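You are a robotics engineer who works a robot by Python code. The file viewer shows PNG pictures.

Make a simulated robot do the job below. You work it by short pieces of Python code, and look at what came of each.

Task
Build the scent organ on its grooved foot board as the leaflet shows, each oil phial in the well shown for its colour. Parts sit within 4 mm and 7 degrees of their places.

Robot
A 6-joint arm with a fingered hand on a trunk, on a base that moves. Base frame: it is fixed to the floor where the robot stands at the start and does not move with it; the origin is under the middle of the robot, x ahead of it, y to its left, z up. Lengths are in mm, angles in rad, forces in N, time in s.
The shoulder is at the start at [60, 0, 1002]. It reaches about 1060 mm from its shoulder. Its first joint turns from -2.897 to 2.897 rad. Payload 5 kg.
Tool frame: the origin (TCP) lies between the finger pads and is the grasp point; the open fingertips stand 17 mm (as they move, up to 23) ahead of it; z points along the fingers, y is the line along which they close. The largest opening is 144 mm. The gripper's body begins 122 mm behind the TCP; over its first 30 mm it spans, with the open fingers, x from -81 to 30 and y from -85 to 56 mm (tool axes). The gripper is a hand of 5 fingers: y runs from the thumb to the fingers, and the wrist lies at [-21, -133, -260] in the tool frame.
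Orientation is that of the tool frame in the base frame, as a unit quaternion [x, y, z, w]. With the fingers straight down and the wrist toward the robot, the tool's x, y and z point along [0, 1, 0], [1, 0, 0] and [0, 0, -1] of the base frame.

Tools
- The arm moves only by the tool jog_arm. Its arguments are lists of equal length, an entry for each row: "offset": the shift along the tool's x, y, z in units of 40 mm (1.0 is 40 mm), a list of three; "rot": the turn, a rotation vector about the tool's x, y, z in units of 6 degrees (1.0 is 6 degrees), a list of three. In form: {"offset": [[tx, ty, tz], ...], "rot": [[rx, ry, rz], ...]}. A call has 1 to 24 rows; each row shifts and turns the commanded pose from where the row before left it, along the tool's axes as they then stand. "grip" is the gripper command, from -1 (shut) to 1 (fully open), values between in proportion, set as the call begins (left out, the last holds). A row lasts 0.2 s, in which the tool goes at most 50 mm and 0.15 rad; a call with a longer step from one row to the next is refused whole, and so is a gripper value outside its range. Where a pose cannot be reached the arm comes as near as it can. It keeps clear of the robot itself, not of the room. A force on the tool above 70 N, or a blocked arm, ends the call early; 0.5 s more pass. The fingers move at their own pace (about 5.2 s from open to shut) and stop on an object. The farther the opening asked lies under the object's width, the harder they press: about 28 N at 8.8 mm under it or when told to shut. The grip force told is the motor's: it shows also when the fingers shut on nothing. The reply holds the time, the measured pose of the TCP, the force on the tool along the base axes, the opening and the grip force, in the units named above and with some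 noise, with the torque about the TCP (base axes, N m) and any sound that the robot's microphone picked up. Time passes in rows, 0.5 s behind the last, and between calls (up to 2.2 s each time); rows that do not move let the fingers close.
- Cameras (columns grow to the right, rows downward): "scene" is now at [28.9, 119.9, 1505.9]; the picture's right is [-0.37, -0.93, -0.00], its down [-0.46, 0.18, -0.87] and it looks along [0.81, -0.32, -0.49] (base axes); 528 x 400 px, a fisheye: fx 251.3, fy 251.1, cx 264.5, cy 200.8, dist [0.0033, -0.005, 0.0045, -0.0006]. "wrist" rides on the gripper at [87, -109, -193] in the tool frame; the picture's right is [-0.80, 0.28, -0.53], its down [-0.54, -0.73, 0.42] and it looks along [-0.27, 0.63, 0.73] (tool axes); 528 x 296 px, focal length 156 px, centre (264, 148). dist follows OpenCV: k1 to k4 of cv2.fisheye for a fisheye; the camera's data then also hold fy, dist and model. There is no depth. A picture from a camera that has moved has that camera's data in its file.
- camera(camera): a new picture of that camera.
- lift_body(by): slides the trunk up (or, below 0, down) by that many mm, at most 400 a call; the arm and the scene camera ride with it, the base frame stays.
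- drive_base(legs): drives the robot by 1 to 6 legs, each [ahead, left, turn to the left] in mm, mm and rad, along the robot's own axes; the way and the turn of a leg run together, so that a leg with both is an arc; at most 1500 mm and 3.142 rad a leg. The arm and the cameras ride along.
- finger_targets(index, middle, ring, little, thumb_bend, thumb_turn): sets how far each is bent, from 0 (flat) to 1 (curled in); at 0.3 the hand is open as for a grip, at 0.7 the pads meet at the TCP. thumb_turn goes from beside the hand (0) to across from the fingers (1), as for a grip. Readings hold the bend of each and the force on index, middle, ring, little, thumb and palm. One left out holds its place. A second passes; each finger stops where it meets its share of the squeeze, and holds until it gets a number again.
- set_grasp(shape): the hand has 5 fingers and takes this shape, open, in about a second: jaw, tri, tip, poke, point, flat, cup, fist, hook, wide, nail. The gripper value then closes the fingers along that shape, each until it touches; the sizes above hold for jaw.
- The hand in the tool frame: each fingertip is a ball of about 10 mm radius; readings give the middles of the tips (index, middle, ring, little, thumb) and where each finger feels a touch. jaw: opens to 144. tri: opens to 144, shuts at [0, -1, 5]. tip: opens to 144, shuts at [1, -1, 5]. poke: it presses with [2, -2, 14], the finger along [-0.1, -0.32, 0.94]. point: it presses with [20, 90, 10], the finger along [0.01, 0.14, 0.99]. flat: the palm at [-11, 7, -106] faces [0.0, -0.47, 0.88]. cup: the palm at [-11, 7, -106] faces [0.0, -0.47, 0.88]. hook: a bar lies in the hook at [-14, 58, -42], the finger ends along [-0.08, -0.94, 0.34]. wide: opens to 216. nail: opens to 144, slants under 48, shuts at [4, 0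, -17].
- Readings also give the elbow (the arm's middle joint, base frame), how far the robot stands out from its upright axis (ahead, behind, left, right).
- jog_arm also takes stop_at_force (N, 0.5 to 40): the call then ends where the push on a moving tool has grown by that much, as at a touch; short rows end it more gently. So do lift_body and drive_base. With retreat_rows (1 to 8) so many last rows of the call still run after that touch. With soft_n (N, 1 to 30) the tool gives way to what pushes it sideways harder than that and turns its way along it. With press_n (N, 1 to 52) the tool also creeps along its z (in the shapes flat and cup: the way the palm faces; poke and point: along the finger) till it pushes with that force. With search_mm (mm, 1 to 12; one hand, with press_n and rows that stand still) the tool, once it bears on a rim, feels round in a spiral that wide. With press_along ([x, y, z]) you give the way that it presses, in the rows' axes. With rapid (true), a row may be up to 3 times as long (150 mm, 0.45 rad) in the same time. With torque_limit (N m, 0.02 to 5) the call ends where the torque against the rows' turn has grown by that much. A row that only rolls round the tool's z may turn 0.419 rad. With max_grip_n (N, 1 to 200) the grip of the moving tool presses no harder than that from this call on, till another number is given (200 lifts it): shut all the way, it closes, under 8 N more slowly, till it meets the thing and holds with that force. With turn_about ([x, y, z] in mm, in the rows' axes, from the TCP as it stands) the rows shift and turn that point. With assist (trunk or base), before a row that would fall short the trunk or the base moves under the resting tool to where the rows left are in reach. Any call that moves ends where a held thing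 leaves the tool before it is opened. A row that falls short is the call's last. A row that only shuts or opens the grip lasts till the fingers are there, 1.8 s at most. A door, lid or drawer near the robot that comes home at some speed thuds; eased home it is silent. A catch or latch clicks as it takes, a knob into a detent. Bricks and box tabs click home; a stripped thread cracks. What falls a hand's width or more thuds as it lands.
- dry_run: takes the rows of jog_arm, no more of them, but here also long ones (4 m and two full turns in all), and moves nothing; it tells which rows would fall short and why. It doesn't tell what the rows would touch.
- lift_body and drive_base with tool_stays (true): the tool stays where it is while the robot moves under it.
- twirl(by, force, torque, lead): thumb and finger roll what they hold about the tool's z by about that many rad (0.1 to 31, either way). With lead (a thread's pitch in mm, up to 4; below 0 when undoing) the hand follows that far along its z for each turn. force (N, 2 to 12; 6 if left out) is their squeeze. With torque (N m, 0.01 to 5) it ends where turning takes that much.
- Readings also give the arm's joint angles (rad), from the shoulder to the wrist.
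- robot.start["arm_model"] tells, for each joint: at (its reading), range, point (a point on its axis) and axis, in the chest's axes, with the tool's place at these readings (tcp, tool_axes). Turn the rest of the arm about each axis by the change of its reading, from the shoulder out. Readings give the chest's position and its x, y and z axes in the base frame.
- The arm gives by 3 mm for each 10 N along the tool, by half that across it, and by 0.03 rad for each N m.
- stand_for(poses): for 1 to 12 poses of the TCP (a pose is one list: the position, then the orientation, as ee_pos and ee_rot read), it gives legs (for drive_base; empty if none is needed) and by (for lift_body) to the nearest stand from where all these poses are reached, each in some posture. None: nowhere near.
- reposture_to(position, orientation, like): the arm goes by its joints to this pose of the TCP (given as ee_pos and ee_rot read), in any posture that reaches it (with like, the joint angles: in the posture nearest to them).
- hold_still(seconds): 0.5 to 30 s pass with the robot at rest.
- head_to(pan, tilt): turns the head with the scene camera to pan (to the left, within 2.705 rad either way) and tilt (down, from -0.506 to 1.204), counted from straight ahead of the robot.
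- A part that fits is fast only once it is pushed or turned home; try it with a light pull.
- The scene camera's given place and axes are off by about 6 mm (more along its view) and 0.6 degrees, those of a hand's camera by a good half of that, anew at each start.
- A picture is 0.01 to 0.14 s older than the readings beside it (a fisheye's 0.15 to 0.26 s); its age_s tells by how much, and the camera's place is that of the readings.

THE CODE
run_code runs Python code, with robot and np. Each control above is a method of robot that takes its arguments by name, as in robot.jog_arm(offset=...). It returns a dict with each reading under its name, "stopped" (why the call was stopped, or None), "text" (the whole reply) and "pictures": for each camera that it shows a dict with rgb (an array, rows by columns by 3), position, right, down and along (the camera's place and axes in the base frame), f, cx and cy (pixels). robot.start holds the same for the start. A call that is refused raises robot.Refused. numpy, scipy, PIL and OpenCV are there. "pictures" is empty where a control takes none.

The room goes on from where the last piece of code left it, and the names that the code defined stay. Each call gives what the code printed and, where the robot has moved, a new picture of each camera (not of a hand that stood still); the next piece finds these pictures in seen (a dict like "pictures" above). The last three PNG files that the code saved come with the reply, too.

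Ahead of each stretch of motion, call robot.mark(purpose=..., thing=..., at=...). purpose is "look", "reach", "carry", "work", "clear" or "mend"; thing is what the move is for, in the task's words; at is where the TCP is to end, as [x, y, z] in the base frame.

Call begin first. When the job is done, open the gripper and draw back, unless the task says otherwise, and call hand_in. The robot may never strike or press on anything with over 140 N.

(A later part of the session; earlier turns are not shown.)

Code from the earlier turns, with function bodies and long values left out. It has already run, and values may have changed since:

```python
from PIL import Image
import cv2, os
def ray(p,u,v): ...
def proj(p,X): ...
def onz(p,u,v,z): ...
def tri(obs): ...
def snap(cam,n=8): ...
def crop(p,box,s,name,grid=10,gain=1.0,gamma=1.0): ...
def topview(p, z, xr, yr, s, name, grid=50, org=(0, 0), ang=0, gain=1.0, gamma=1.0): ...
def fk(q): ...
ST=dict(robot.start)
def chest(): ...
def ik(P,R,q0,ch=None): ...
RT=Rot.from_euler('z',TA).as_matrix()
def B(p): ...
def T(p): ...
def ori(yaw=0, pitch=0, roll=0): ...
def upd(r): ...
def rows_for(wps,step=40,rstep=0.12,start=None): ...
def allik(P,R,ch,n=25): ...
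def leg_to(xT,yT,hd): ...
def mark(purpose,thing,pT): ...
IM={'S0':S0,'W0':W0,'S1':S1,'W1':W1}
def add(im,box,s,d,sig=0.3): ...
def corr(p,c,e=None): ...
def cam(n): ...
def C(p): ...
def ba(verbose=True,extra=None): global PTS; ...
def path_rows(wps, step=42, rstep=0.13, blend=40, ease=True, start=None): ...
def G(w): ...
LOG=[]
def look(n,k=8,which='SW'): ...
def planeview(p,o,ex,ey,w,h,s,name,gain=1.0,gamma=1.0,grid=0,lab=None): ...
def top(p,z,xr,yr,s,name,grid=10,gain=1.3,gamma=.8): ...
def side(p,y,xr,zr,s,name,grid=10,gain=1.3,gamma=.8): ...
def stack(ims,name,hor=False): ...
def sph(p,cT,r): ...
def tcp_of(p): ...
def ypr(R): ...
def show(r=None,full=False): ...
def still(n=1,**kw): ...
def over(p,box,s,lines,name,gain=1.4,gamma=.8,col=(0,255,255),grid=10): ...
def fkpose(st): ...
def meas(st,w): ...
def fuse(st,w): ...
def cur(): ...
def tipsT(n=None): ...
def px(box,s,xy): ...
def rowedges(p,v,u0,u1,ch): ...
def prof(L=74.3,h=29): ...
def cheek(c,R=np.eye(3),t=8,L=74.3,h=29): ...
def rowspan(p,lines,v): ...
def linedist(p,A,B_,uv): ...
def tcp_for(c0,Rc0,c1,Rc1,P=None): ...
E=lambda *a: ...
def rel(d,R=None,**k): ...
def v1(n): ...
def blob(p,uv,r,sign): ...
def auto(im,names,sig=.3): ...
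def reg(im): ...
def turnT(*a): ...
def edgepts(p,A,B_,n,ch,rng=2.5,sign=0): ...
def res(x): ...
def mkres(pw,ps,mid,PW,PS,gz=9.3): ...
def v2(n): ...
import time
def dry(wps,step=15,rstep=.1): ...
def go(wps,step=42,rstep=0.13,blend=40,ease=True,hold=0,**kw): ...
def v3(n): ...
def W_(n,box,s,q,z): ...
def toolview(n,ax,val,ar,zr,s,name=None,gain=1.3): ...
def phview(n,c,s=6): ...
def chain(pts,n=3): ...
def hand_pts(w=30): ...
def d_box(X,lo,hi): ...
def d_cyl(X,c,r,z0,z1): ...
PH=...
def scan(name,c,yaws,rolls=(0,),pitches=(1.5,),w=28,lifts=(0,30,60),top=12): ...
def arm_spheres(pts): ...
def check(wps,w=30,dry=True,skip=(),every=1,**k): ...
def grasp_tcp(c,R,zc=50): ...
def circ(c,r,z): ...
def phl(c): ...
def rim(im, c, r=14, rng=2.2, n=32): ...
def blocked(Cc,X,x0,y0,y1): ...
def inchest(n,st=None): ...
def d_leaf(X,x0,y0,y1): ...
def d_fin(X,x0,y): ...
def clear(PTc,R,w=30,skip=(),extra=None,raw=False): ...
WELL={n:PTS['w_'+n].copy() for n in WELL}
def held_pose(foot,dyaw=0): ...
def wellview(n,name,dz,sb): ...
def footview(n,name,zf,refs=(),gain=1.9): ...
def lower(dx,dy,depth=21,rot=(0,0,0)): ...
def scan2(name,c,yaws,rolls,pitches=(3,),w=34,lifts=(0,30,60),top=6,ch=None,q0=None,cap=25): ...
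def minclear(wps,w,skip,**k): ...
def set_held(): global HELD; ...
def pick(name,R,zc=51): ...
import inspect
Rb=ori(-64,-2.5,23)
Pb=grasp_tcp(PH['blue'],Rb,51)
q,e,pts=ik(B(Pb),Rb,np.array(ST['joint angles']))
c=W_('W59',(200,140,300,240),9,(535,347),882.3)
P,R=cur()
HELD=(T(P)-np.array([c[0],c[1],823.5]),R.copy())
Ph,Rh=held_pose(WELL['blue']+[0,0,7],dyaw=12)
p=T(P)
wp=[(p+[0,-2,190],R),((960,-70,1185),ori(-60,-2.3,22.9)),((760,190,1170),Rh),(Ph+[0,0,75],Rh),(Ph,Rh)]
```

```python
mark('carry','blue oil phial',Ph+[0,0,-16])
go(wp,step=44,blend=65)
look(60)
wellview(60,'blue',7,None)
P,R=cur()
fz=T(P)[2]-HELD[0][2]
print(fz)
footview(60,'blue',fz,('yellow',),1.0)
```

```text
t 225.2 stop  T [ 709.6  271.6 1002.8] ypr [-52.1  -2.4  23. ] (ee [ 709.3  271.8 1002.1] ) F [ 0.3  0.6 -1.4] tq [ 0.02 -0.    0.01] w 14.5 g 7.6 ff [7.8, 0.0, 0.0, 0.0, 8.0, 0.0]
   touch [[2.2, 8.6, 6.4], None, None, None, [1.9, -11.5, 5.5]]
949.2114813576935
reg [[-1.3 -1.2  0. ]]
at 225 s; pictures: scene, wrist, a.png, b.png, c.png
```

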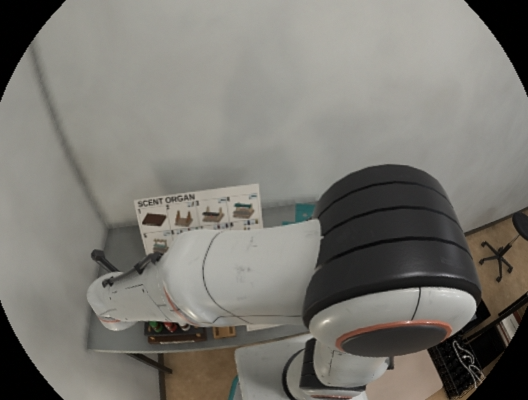

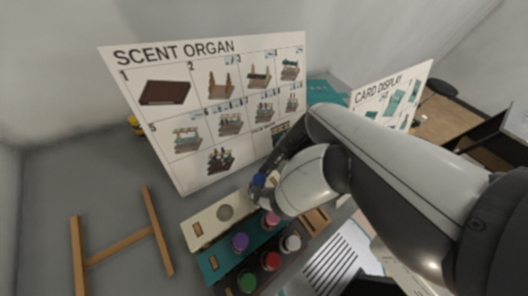

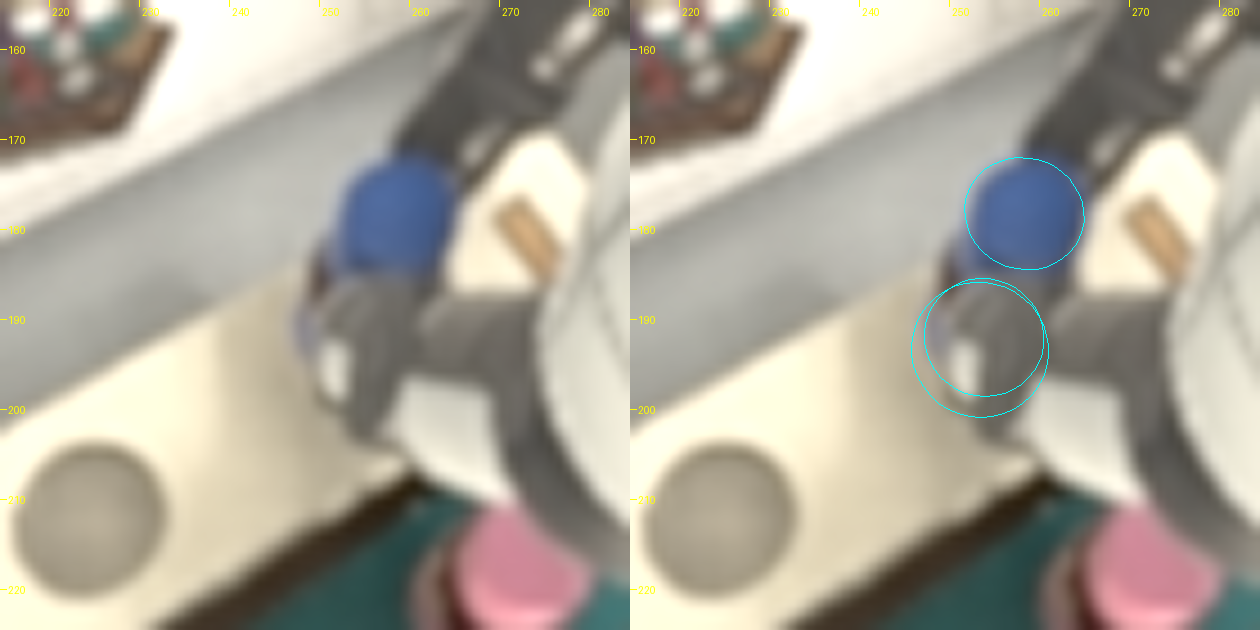

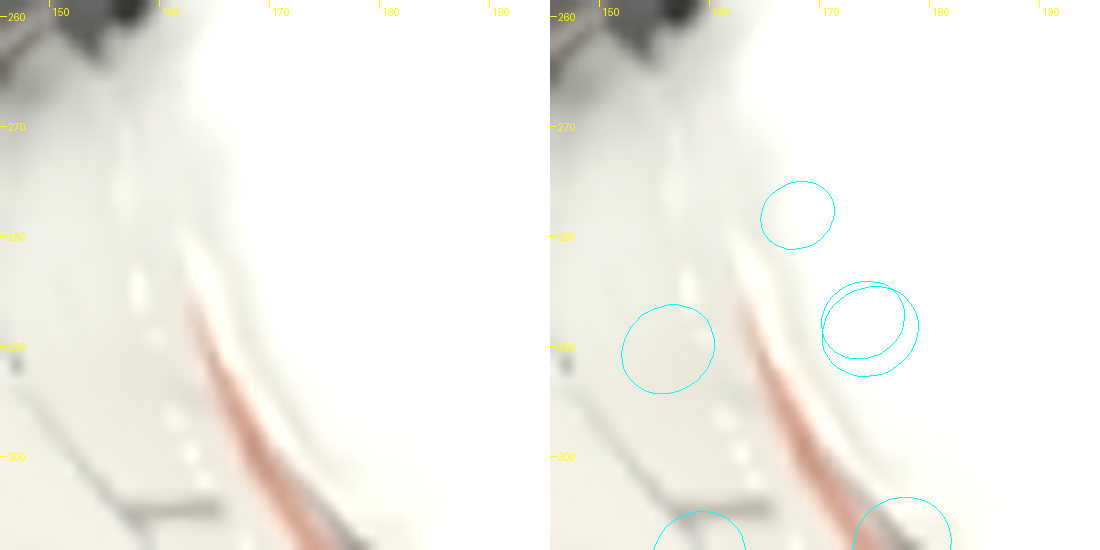

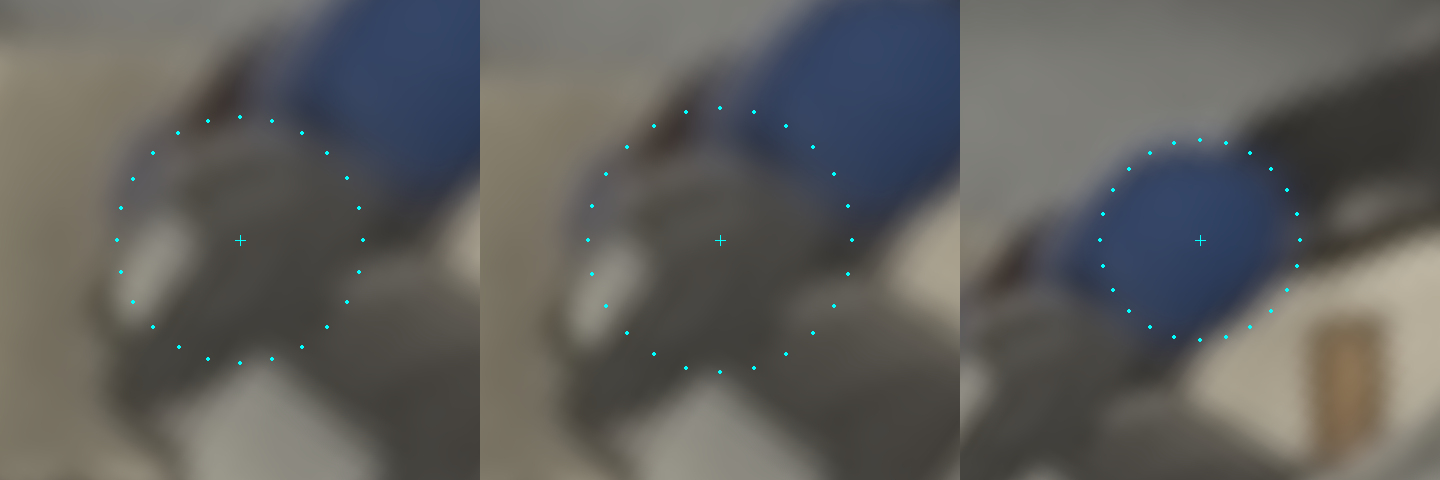

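```python
P,R=cur()
Rz=R@HELD[1].T
ft=T(P-Rz@B(HELD[0]))
print('foot est',ft,'well',WELL['blue']+[-1.3,-1.2,0])
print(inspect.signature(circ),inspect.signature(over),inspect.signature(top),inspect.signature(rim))
def ring(c,r,z): 
    a=np.linspace(0,2*np.pi,40); return np.c_[c[0]+r*np.cos(a),c[1]+r*np.sin(a),np.full(40,z)]
print(np.array(phl(ft)[0])[:3])
Ls=[ring(ft,12.3,ft[2]),ring(ft,13.2,ft[2]+7),ring(ft,13.2,ft[2]+22),ring(ft,10,ft[2]+59),ring(WELL['yellow']+[-1.3,-1.2,0],14,WELL['yellow'][2])]
over(C(IM['W60']),(210,160,285,230),13,Ls,'a.png')
```

```text
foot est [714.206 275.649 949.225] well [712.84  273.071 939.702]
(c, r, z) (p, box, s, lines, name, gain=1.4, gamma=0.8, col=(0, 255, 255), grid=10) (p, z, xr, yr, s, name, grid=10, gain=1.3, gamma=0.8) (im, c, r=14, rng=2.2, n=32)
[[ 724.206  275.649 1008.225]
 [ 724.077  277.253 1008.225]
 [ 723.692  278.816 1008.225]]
at 225 s; pictures: a.png
```

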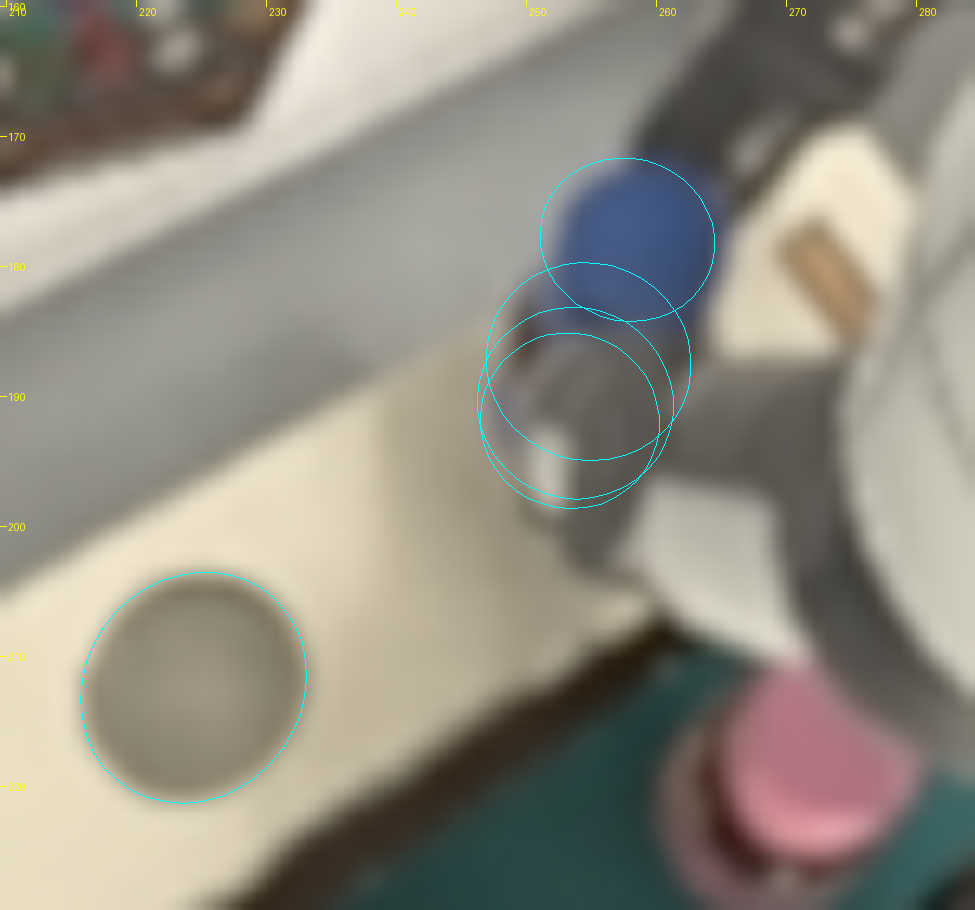

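```python
lower(-0.6,-1.2,24)
look(61)
P,R=cur()
Rz=R@HELD[1].T
ft=T(P-Rz@B(HELD[0])); print(ft)
footview(61,'blue',ft[2],('yellow',),1.3)
over(C(IM['W61']),(210,160,285,230),13,[],'a.png')
```

```text
t 227.2 stop stopped in row 7: the force on the tool changed by as much as was asked; the commanded pose now lies on the row's line, as far along as the tool got T [709.6 270.4 993.9] ypr [-52.   -2.4  23. ] (ee [708.9 270.5 993.6] ) F [-0.4  0.4 -0.3] tq [-0.01 -0.02 -0.01] w 14.6 g 8.2 ff [8.1, 0.0, 0.0, 0.1, 8.5, 0.0]
   touch [[2.3, 9.5, 6.5], None, None, None, [1.4, -11.1, 4.9]]
foot z 940.3
[714.106 274.41  940.291]
reg [[-0.2 -0.8  0. ]]
at 227 s; pictures: scene, wrist, c.png, a.png
```

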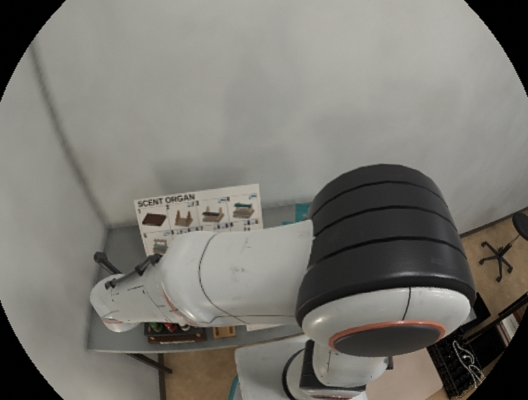

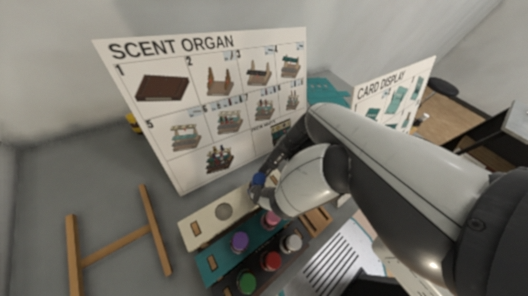

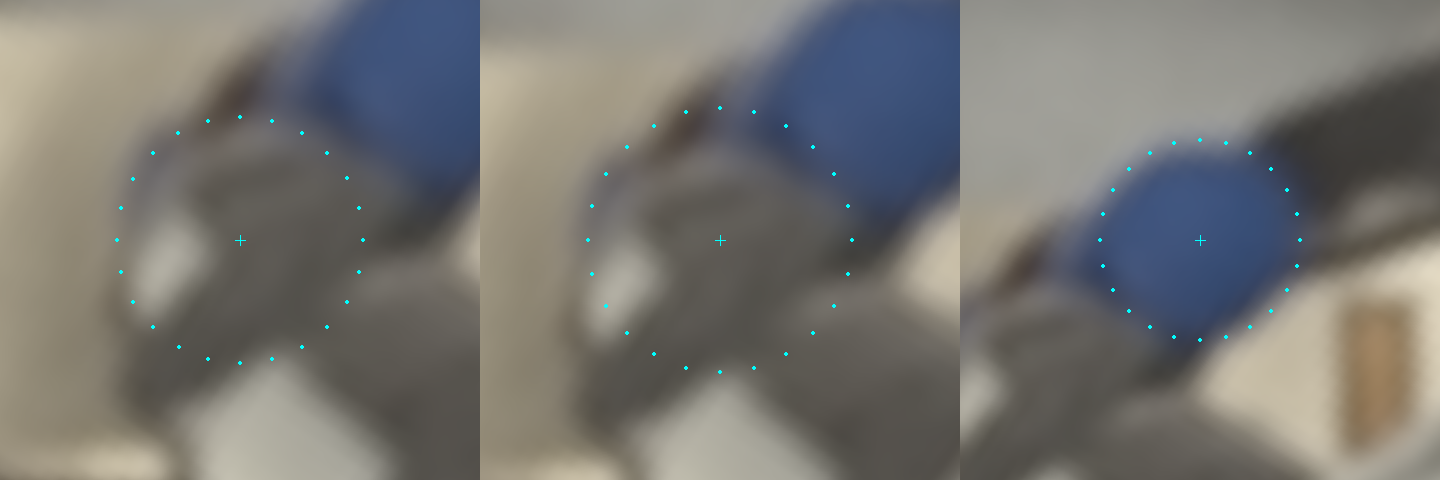

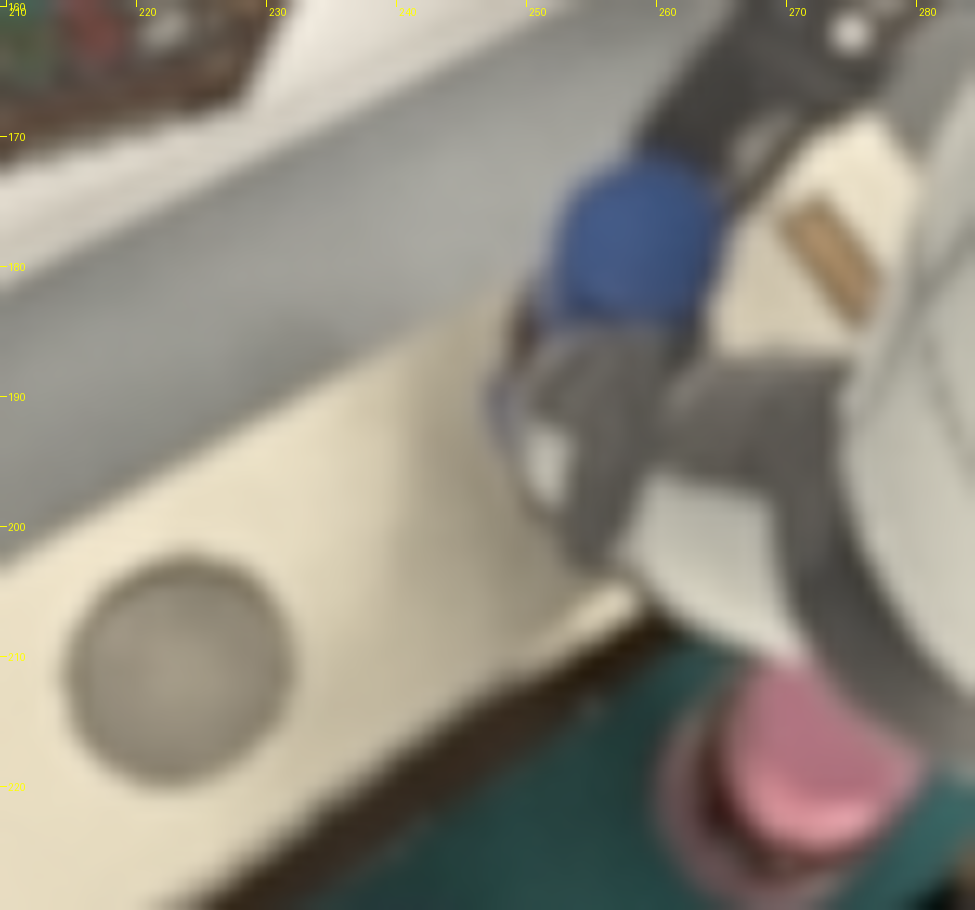

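```python
print(type(LOG[-1]))
try: print(LOG[-1]['text'][:900])
except Exception as e: print(str(LOG[-1])[:900])
t0=time.time()
Fs=[];Ts=[];ims=[]
for i in range(40):
    r=robot.camera(camera='wrist')
    if 'force' in r: Fs.append(r['force']); Ts.append(r['wrist_torque'])
    ims.append(r['pictures']['wrist']['rgb'].astype(float))
print(time.time()-t0, r.get('clock'), len(Fs))
if Fs:
    F0=np.mean(Fs,0);T0=np.mean(Ts,0); print(F0,np.std(Fs,0),T0,np.std(Ts,0))
def enh(im,box,s,lo,hi):
    a=np.asarray(im,float)[box[1]:box[3],box[0]:box[2]]
    a=cv2.resize(a,None,fx=s,fy=s,interpolation=cv2.INTER_CUBIC)
    a=a+1.2*(a-cv2.GaussianBlur(a,(0,0),s*1.2))
    return np.clip((a-lo)/(hi-lo)*255,0,255).astype(np.uint8)
bx=(240,166,272,208)
Image.fromarray(np.hstack([enh(IM['W59']['rgb'],bx,15,20,120),enh(IM['W60']['rgb'],bx,15,30,170),enh(np.mean(ims,0),bx,15,30,170)])).save('a.png')
```

```text
<class 'dict'>
clock: 227.2
ee_pos: [753.8, 86.7, 993.6]
ee_rot: [0.96, 0.196, 0.191, -0.061]
force: [-0.3, 0.5, -0.3]
wrist_torque: [-0.02, -0.02, -0.01]
width: 14.6
grip_force: 8.2
shape: tip
bend: [0.65, 1.0, 1.0, 1.0, 0.65, 1.0]
finger forces: [8.1, 0.0, 0.0, 0.1, 8.5, 0.0]
fingertips: [[1.5, 17.7, 6.3], [-11.7, -2.9, -83.8], [-36.1, -6.1, -93.5], [-51.6, -8.0, -99.8], [1.6, -19.0, 3.5]]
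touch: [[2.3, 9.5, 6.5], -, -, -, [1.4, -11.1, 4.9]]
joint angles: [-1.175, 0.045, 0.0, 2.262, -1.189, 1.23, 2.419]
elbow: [395.7, -118.0, 1474.7]
joints allow a turn about the tool's z of: [1.92, -0.698]
trunk travel left (down, up): [-536.0, 54.0]
robot x, y, heading: [301.7, -147.1, -0.242]
stands out: [414.0, 319.0, 440.0, 319.0]
chest position: [306.8, -145.4, 1126.2]
chest axes: [[0.9713, -0.2378, -0.0001], [0.2378, 0.9713, -0.0013], [0.0004, 0.0012, 1.0]]
head pan, tilt: [-0.199, 0.752]
stopped in row 7: the
9.540621995925903 None 0
at 227 s; pictures: a.png
```

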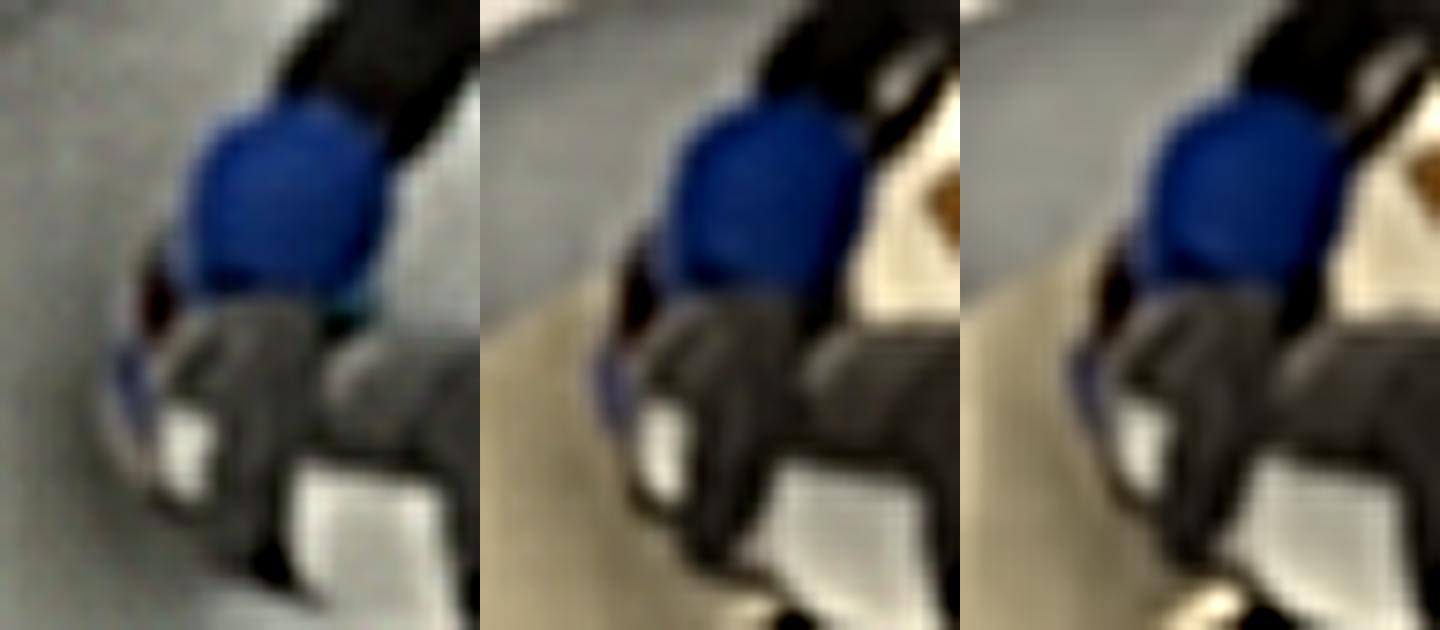

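```python
P,R=cur()
i_=np.array([1.3,16.8,6.6]); t_=np.array([0.8,-19.5,3.5])
d=T(R@(i_-t_)); print('thumb->index',d,np.degrees(np.arcsin(d[2]/np.linalg.norm(d))))
im=dict(C(IM['W61'])); im['rgb']=np.mean(ims,0).astype(np.uint8)
top(im,939.9,(680,750),(215,395),8,'a.png')
```

```text
thumb->index [ 23.572 -27.47   -4.162] -6.559725325155563
at 227 s; pictures: a.png
```

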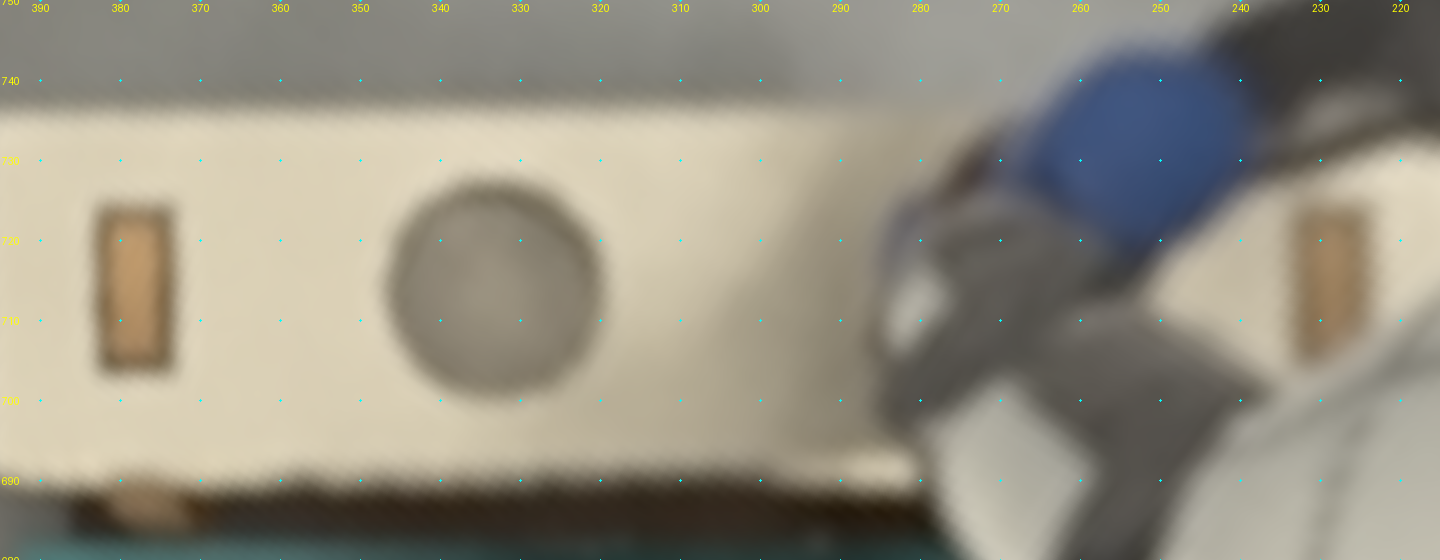

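```python
bx=(222,160,272,210)
tiles=[]
for n in range(44,62):
    k='W%d'%n
    if k in IM:
        a=np.asarray(IM[k]['rgb'],float)[bx[1]:bx[3],bx[0]:bx[2]]
        a=cv2.resize(a,None,fx=5,fy=5,interpolation=cv2.INTER_CUBIC)
        a=np.clip(255*(np.clip(a,0,255)/255)**0.8*1.3,0,255).astype(np.uint8).copy()
        cv2.putText(a,k,(3,14),0,0.5,(255,255,0),1)
        tiles.append(a)
while len(tiles)%6: tiles.append(tiles[0]*0)
Image.fromarray(np.vstack([np.hstack(tiles[i:i+6]) for i in range(0,len(tiles),6)])).save('a.png')
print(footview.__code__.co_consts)
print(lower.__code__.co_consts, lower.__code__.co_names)
```

```text
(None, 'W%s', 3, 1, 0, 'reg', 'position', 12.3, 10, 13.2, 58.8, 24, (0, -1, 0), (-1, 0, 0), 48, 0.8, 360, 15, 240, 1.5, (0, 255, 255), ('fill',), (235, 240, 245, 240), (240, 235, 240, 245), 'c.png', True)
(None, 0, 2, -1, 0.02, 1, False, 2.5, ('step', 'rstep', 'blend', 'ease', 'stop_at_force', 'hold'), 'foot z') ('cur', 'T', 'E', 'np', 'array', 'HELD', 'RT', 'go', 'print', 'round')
at 227 s; pictures: a.png
```

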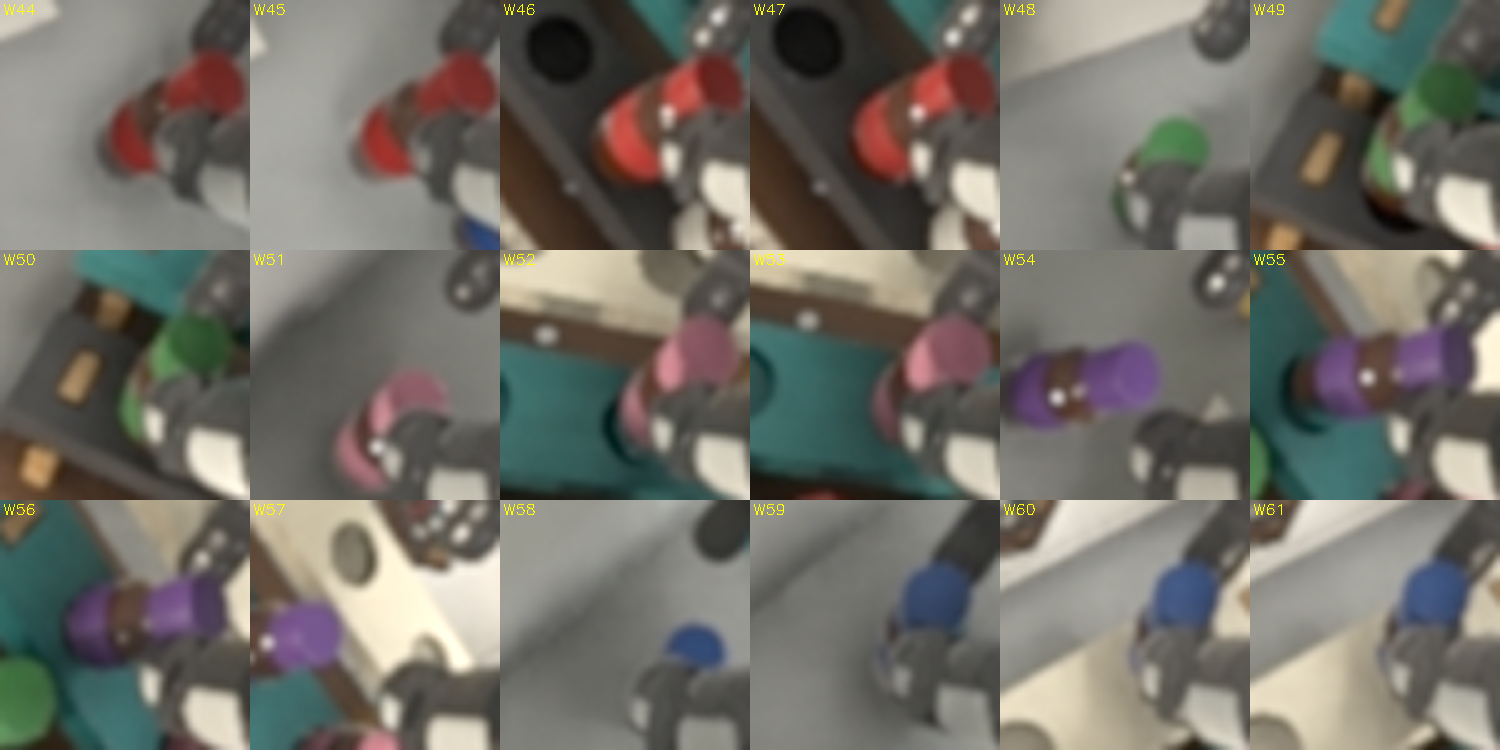

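```python
def tv(k,z,c,half=22,s=11,lo=25,hi=125,rs=(12.3,),img=None):
    im=C(IM[k]); rgb=np.asarray(im['rgb'] if img is None else img,np.float32)
    g=np.arange(-half*s,half*s)/s
    YY_,XX_=np.meshgrid(-g,-g)
    Pw_=np.c_[(c[0]+XX_).ravel(),(c[1]+YY_).ravel(),np.full(XX_.size,z)]@RT.T
    d=Pw_-np.array(im['position'])
    u=im['cx']+im['f']*(d@np.array(im['right']))/(d@np.array(im['along'])); v=im['cy']+im['f']*(d@np.array(im['down']))/(d@np.array(im['along']))
    chk=np.array(proj(im,Pw_[0])).ravel()[:2]
    uv=np.array([u,v]).T
    try:
        uv=np.array(proj(im,Pw_)); uv=uv if uv.shape[0]==len(Pw_) else uv.T
    except Exception as e: print('plain',chk,uv[0])
    a=cv2.remap(rgb,(uv[:,0]-0.5).reshape(XX_.shape).astype(np.float32),(uv[:,1]-0.5).reshape(XX_.shape).astype(np.float32),cv2.INTER_CUBIC)
    a=np.clip((a-lo)/(hi-lo)*255,0,255).astype(np.uint8).copy()
    for r in rs:
        for t in np.arange(0,6.28,0.2618): cv2.circle(a,(int(half*s+r*s*np.cos(t)),int(half*s+r*s*np.sin(t))),1,(0,255,255),-1)
    return a
print(np.allclose(B([1,0,0]),RT@[1,0,0]))
c=(1059.0,-135.6)
row1=np.hstack([tv('W59',823.5,c),tv('W59',833.5,c,rs=(13.2,)),tv('W59',882.3,c,rs=(10,))])
c=(714.0,273.8); M=np.mean(ims,0)
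row2=np.hstack([tv('W61',940,c,hi=170,rs=(12.3,13.8),img=M),tv('W61',950,c,hi=170,rs=(13.2,),img=M),tv('W61',998.8,c,hi=170,rs=(10,),img=M)])
Image.fromarray(np.vstack([row1,row2])).save('a.png')
Image.fromarray(np.hstack([tv('W61',940,(713.9,333.1),hi=200,rs=(13.8,),img=M),tv('W60',940,(712.9,273.4),hi=150,lo=40,rs=(13.8,))])).save('b.png')
```

```text
True
at 227 s; pictures: a.png, b.png
```

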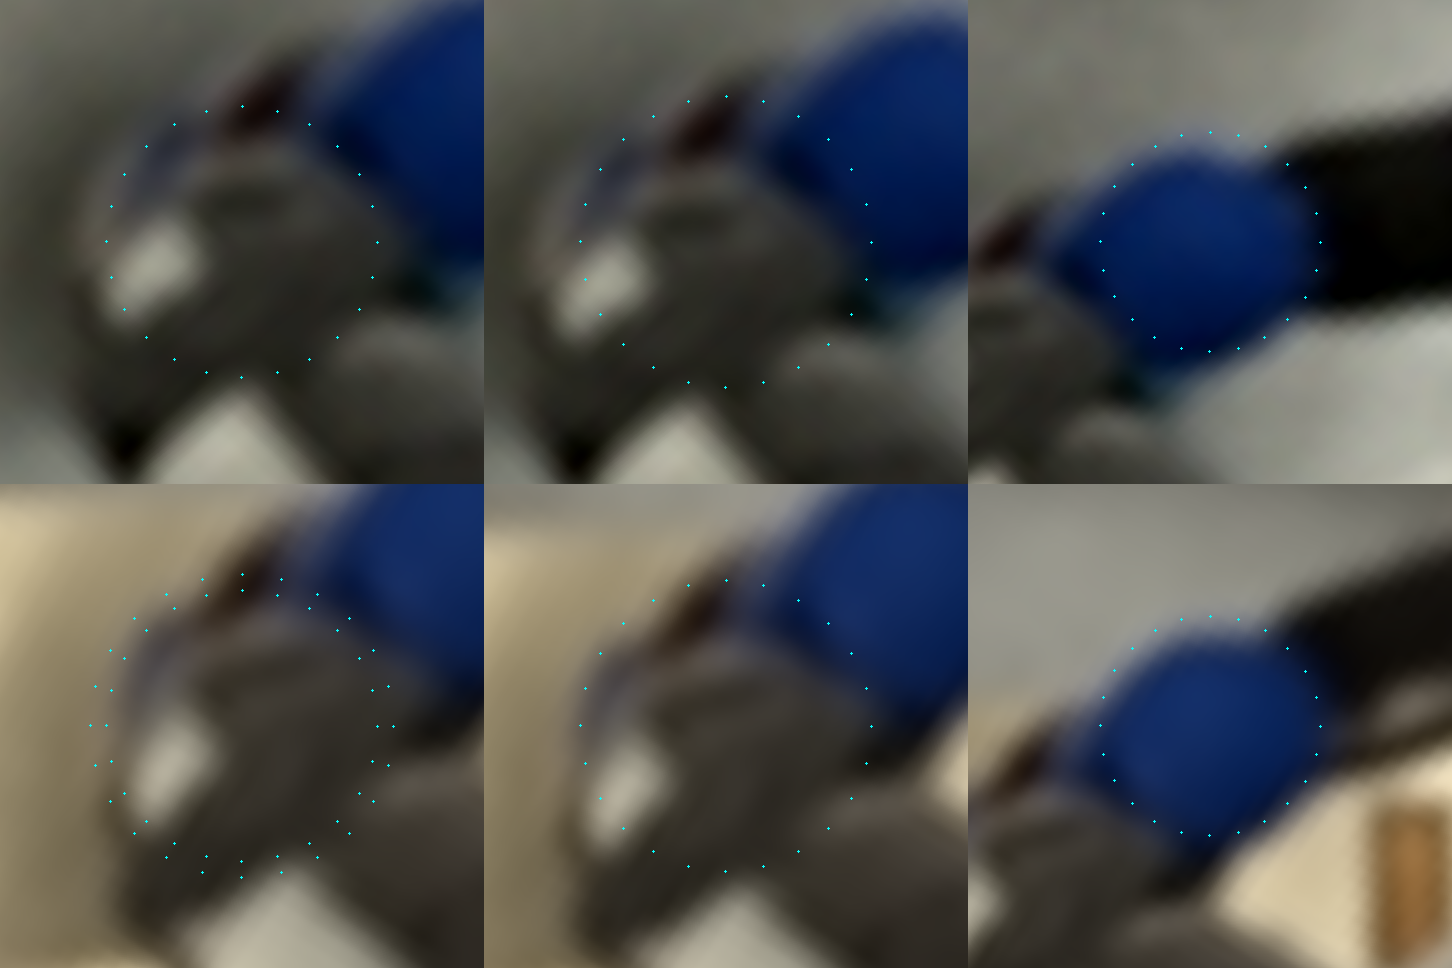

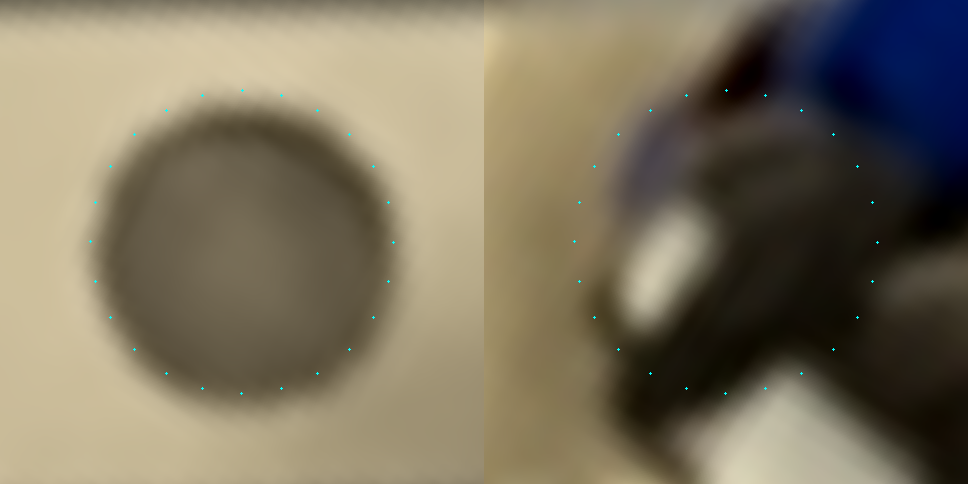

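```python
def tv(k,z,c,half=22,s=11,lo=25,hi=125,rs=(12.3,),img=None):
    im=C(IM[k]); rgb=np.asarray(im['rgb'] if img is None else img,np.float32)
    g=np.arange(-half*s,half*s)/s
    YY_,XX_=np.meshgrid(-g,-g)
    Pw_=np.c_[(c[0]+XX_).ravel(),(c[1]+YY_).ravel(),np.full(XX_.size,z)]@RT.T
    uv=np.array(proj(im,Pw_)); uv=uv if uv.shape[0]==len(Pw_) else uv.T
    a=cv2.remap(rgb,uv[:,0].reshape(XX_.shape).astype(np.float32),uv[:,1].reshape(XX_.shape).astype(np.float32),cv2.INTER_CUBIC)
    a=np.clip((a-lo)/(hi-lo)*255,0,255).astype(np.uint8).copy()
    for r in rs:
        for t in np.arange(0,6.28,0.2618): cv2.circle(a,(int(half*s+r*s*np.cos(t)),int(half*s+r*s*np.sin(t))),1,(0,255,255),-1)
    return a
def trio(k,c,z0,hi=140,img=None,rs=(12.3,)): return np.hstack([tv(k,z0,c,hi=hi,img=img,rs=rs),tv(k,z0+10,c,hi=hi,rs=(13.2,),img=img),tv(k,z0+58.8,c,hi=hi,rs=(10,),img=img)])
c51=W_('W51',(222,160,272,210),5,(415-250,402-250),882.3)
c45=W_('W45',(222,160,272,210),5,(468-250,84),882.3)
Image.fromarray(np.vstack([trio('W51',c51,823.5),trio('W45',c45,823.5,170)])).save('a.png')
Image.fromarray(np.vstack([trio('W59',(1059.4,-134.8),823.5),trio('W61',(714,273.8),940,170,M,(13.8,))])).save('b.png')
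```

```text
at 227 s; pictures: a.png, b.png
```

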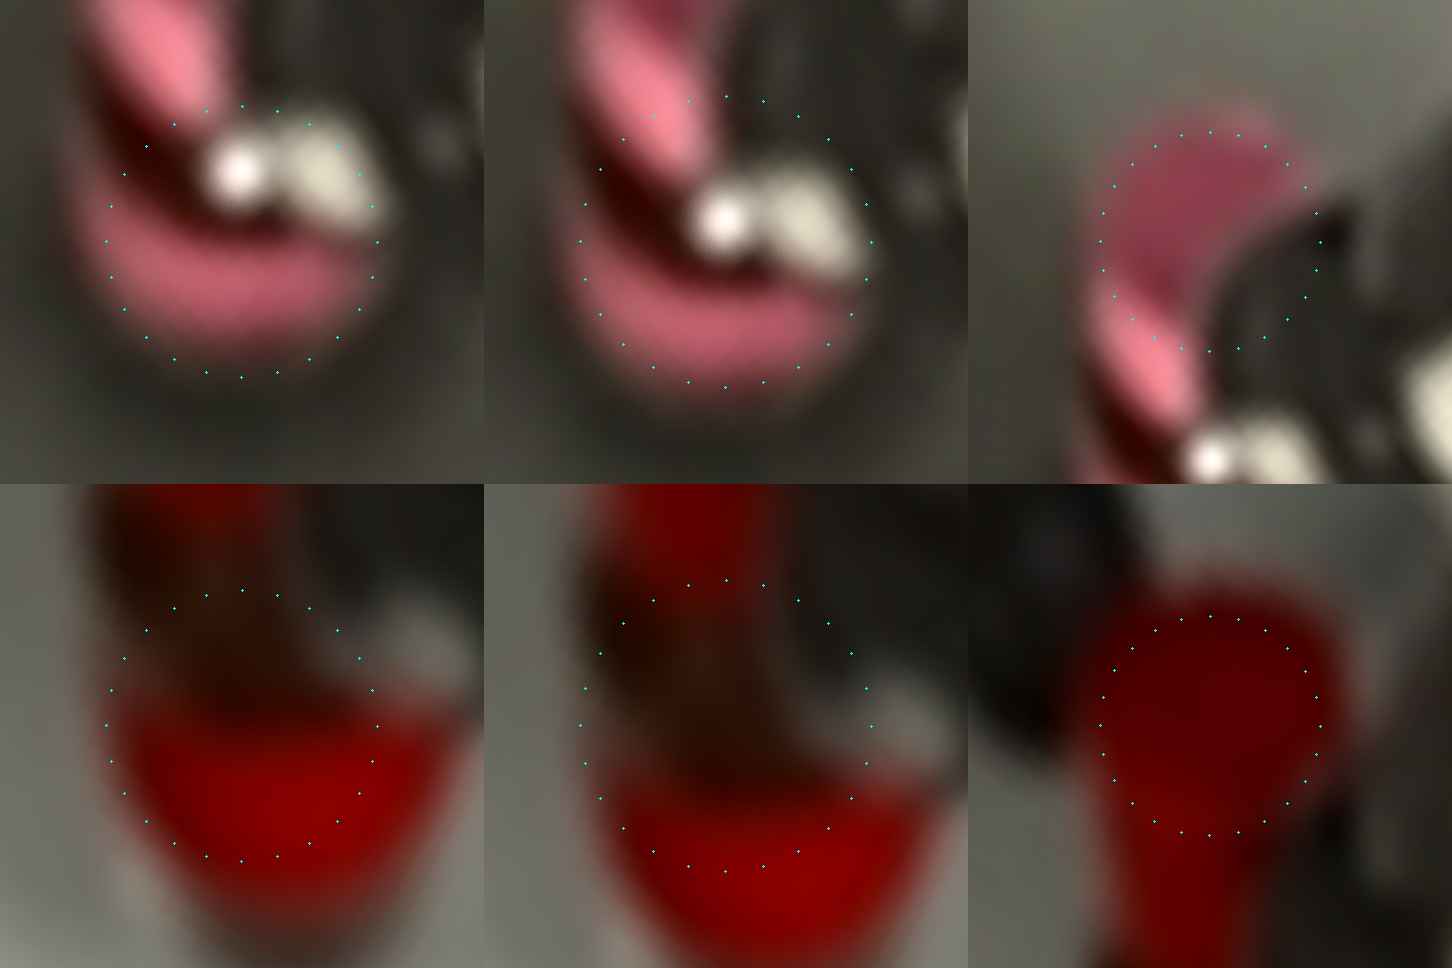

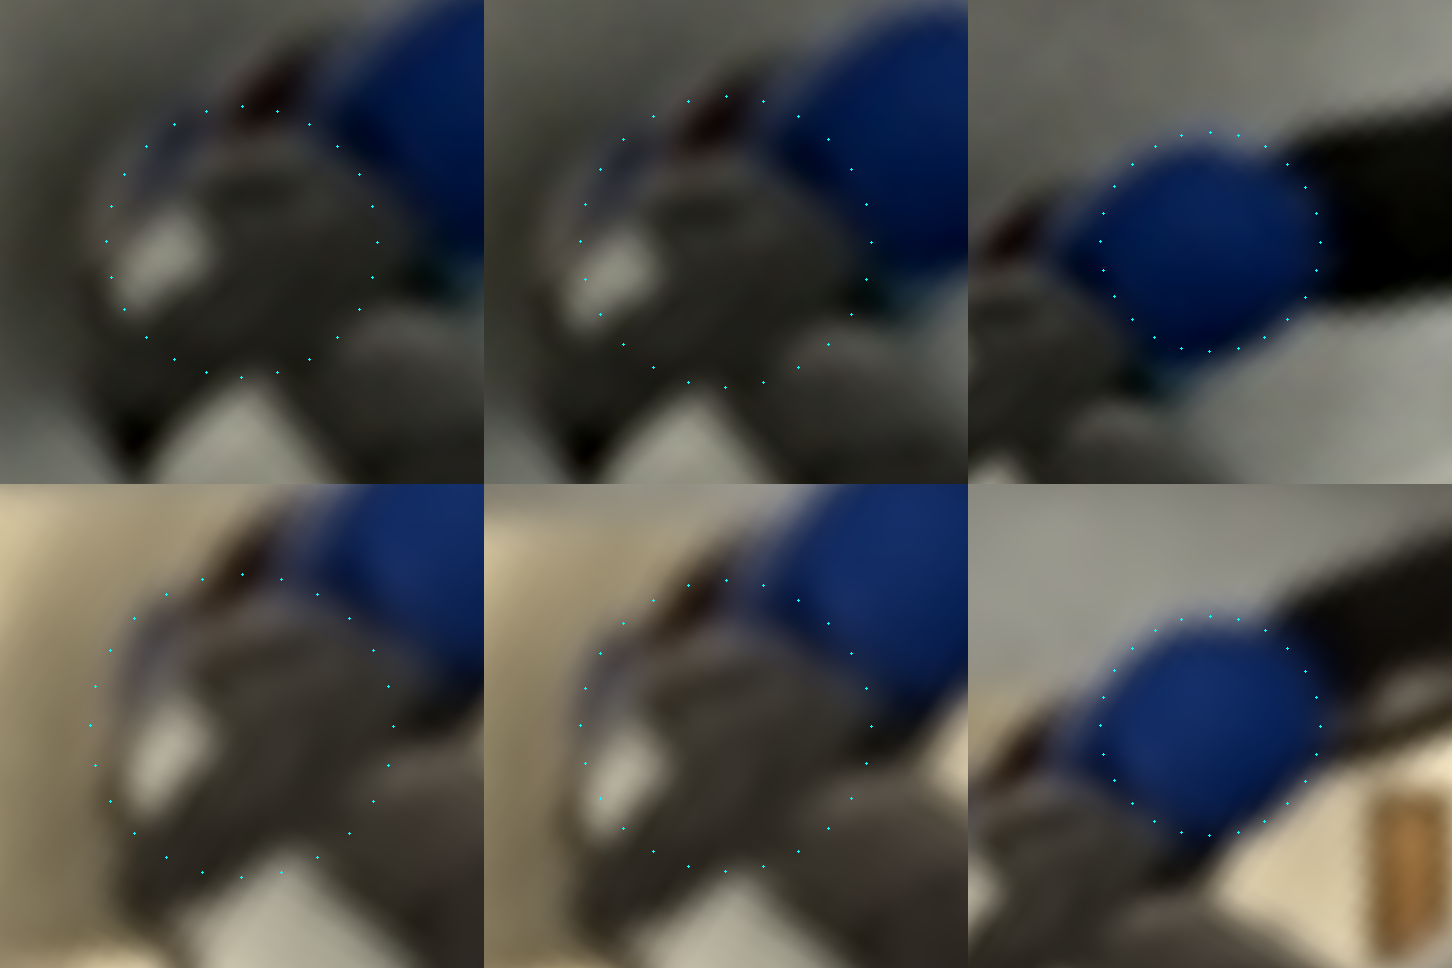

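```python
P,R=cur(); p=T(P)
mark('carry','blue oil phial',p+[-0.5,-0.9,-9])
go([(p+[-0.5,-0.9,0.5],R),(p+[-0.5,-0.9,-14],R)],step=1.6,rstep=0.02,blend=0.5,ease=False,stop_at_force=3.0)
look(62)
P,R=cur(); Rz=R@HELD[1].T
ft=T(P-Rz@B(HELD[0])); print(ft)
Image.fromarray(np.vstack([trio('W62',(714,273.8),ft[2],170,None,(13.8,))])).save('b.png')
top(C(IM['W62']),939.9,(680,750),(215,395),8,'a.png')
```

```text
t 228.4 stop stopped in row 4: the force on the tool changed by as much as was asked; the commanded pose now lies on the row's line, as far along as the tool got T [708.8 269.8 994. ] ypr [-52.   -2.4  23. ] (ee [708.7 270.4 994.4] ) F [0.4 1.  1.5] tq [ 0.06 -0.   -0.02] w 12.9 g 7.9 ff [7.7, 0.0, 0.0, 0.0, 8.2, 0.0]
   touch [[2.6, 9.2, 6.9], None, None, None, [1.8, -10.7, 5.1]]
[713.342 273.87  940.405]
at 228 s; pictures: scene, wrist, b.png, a.png
```

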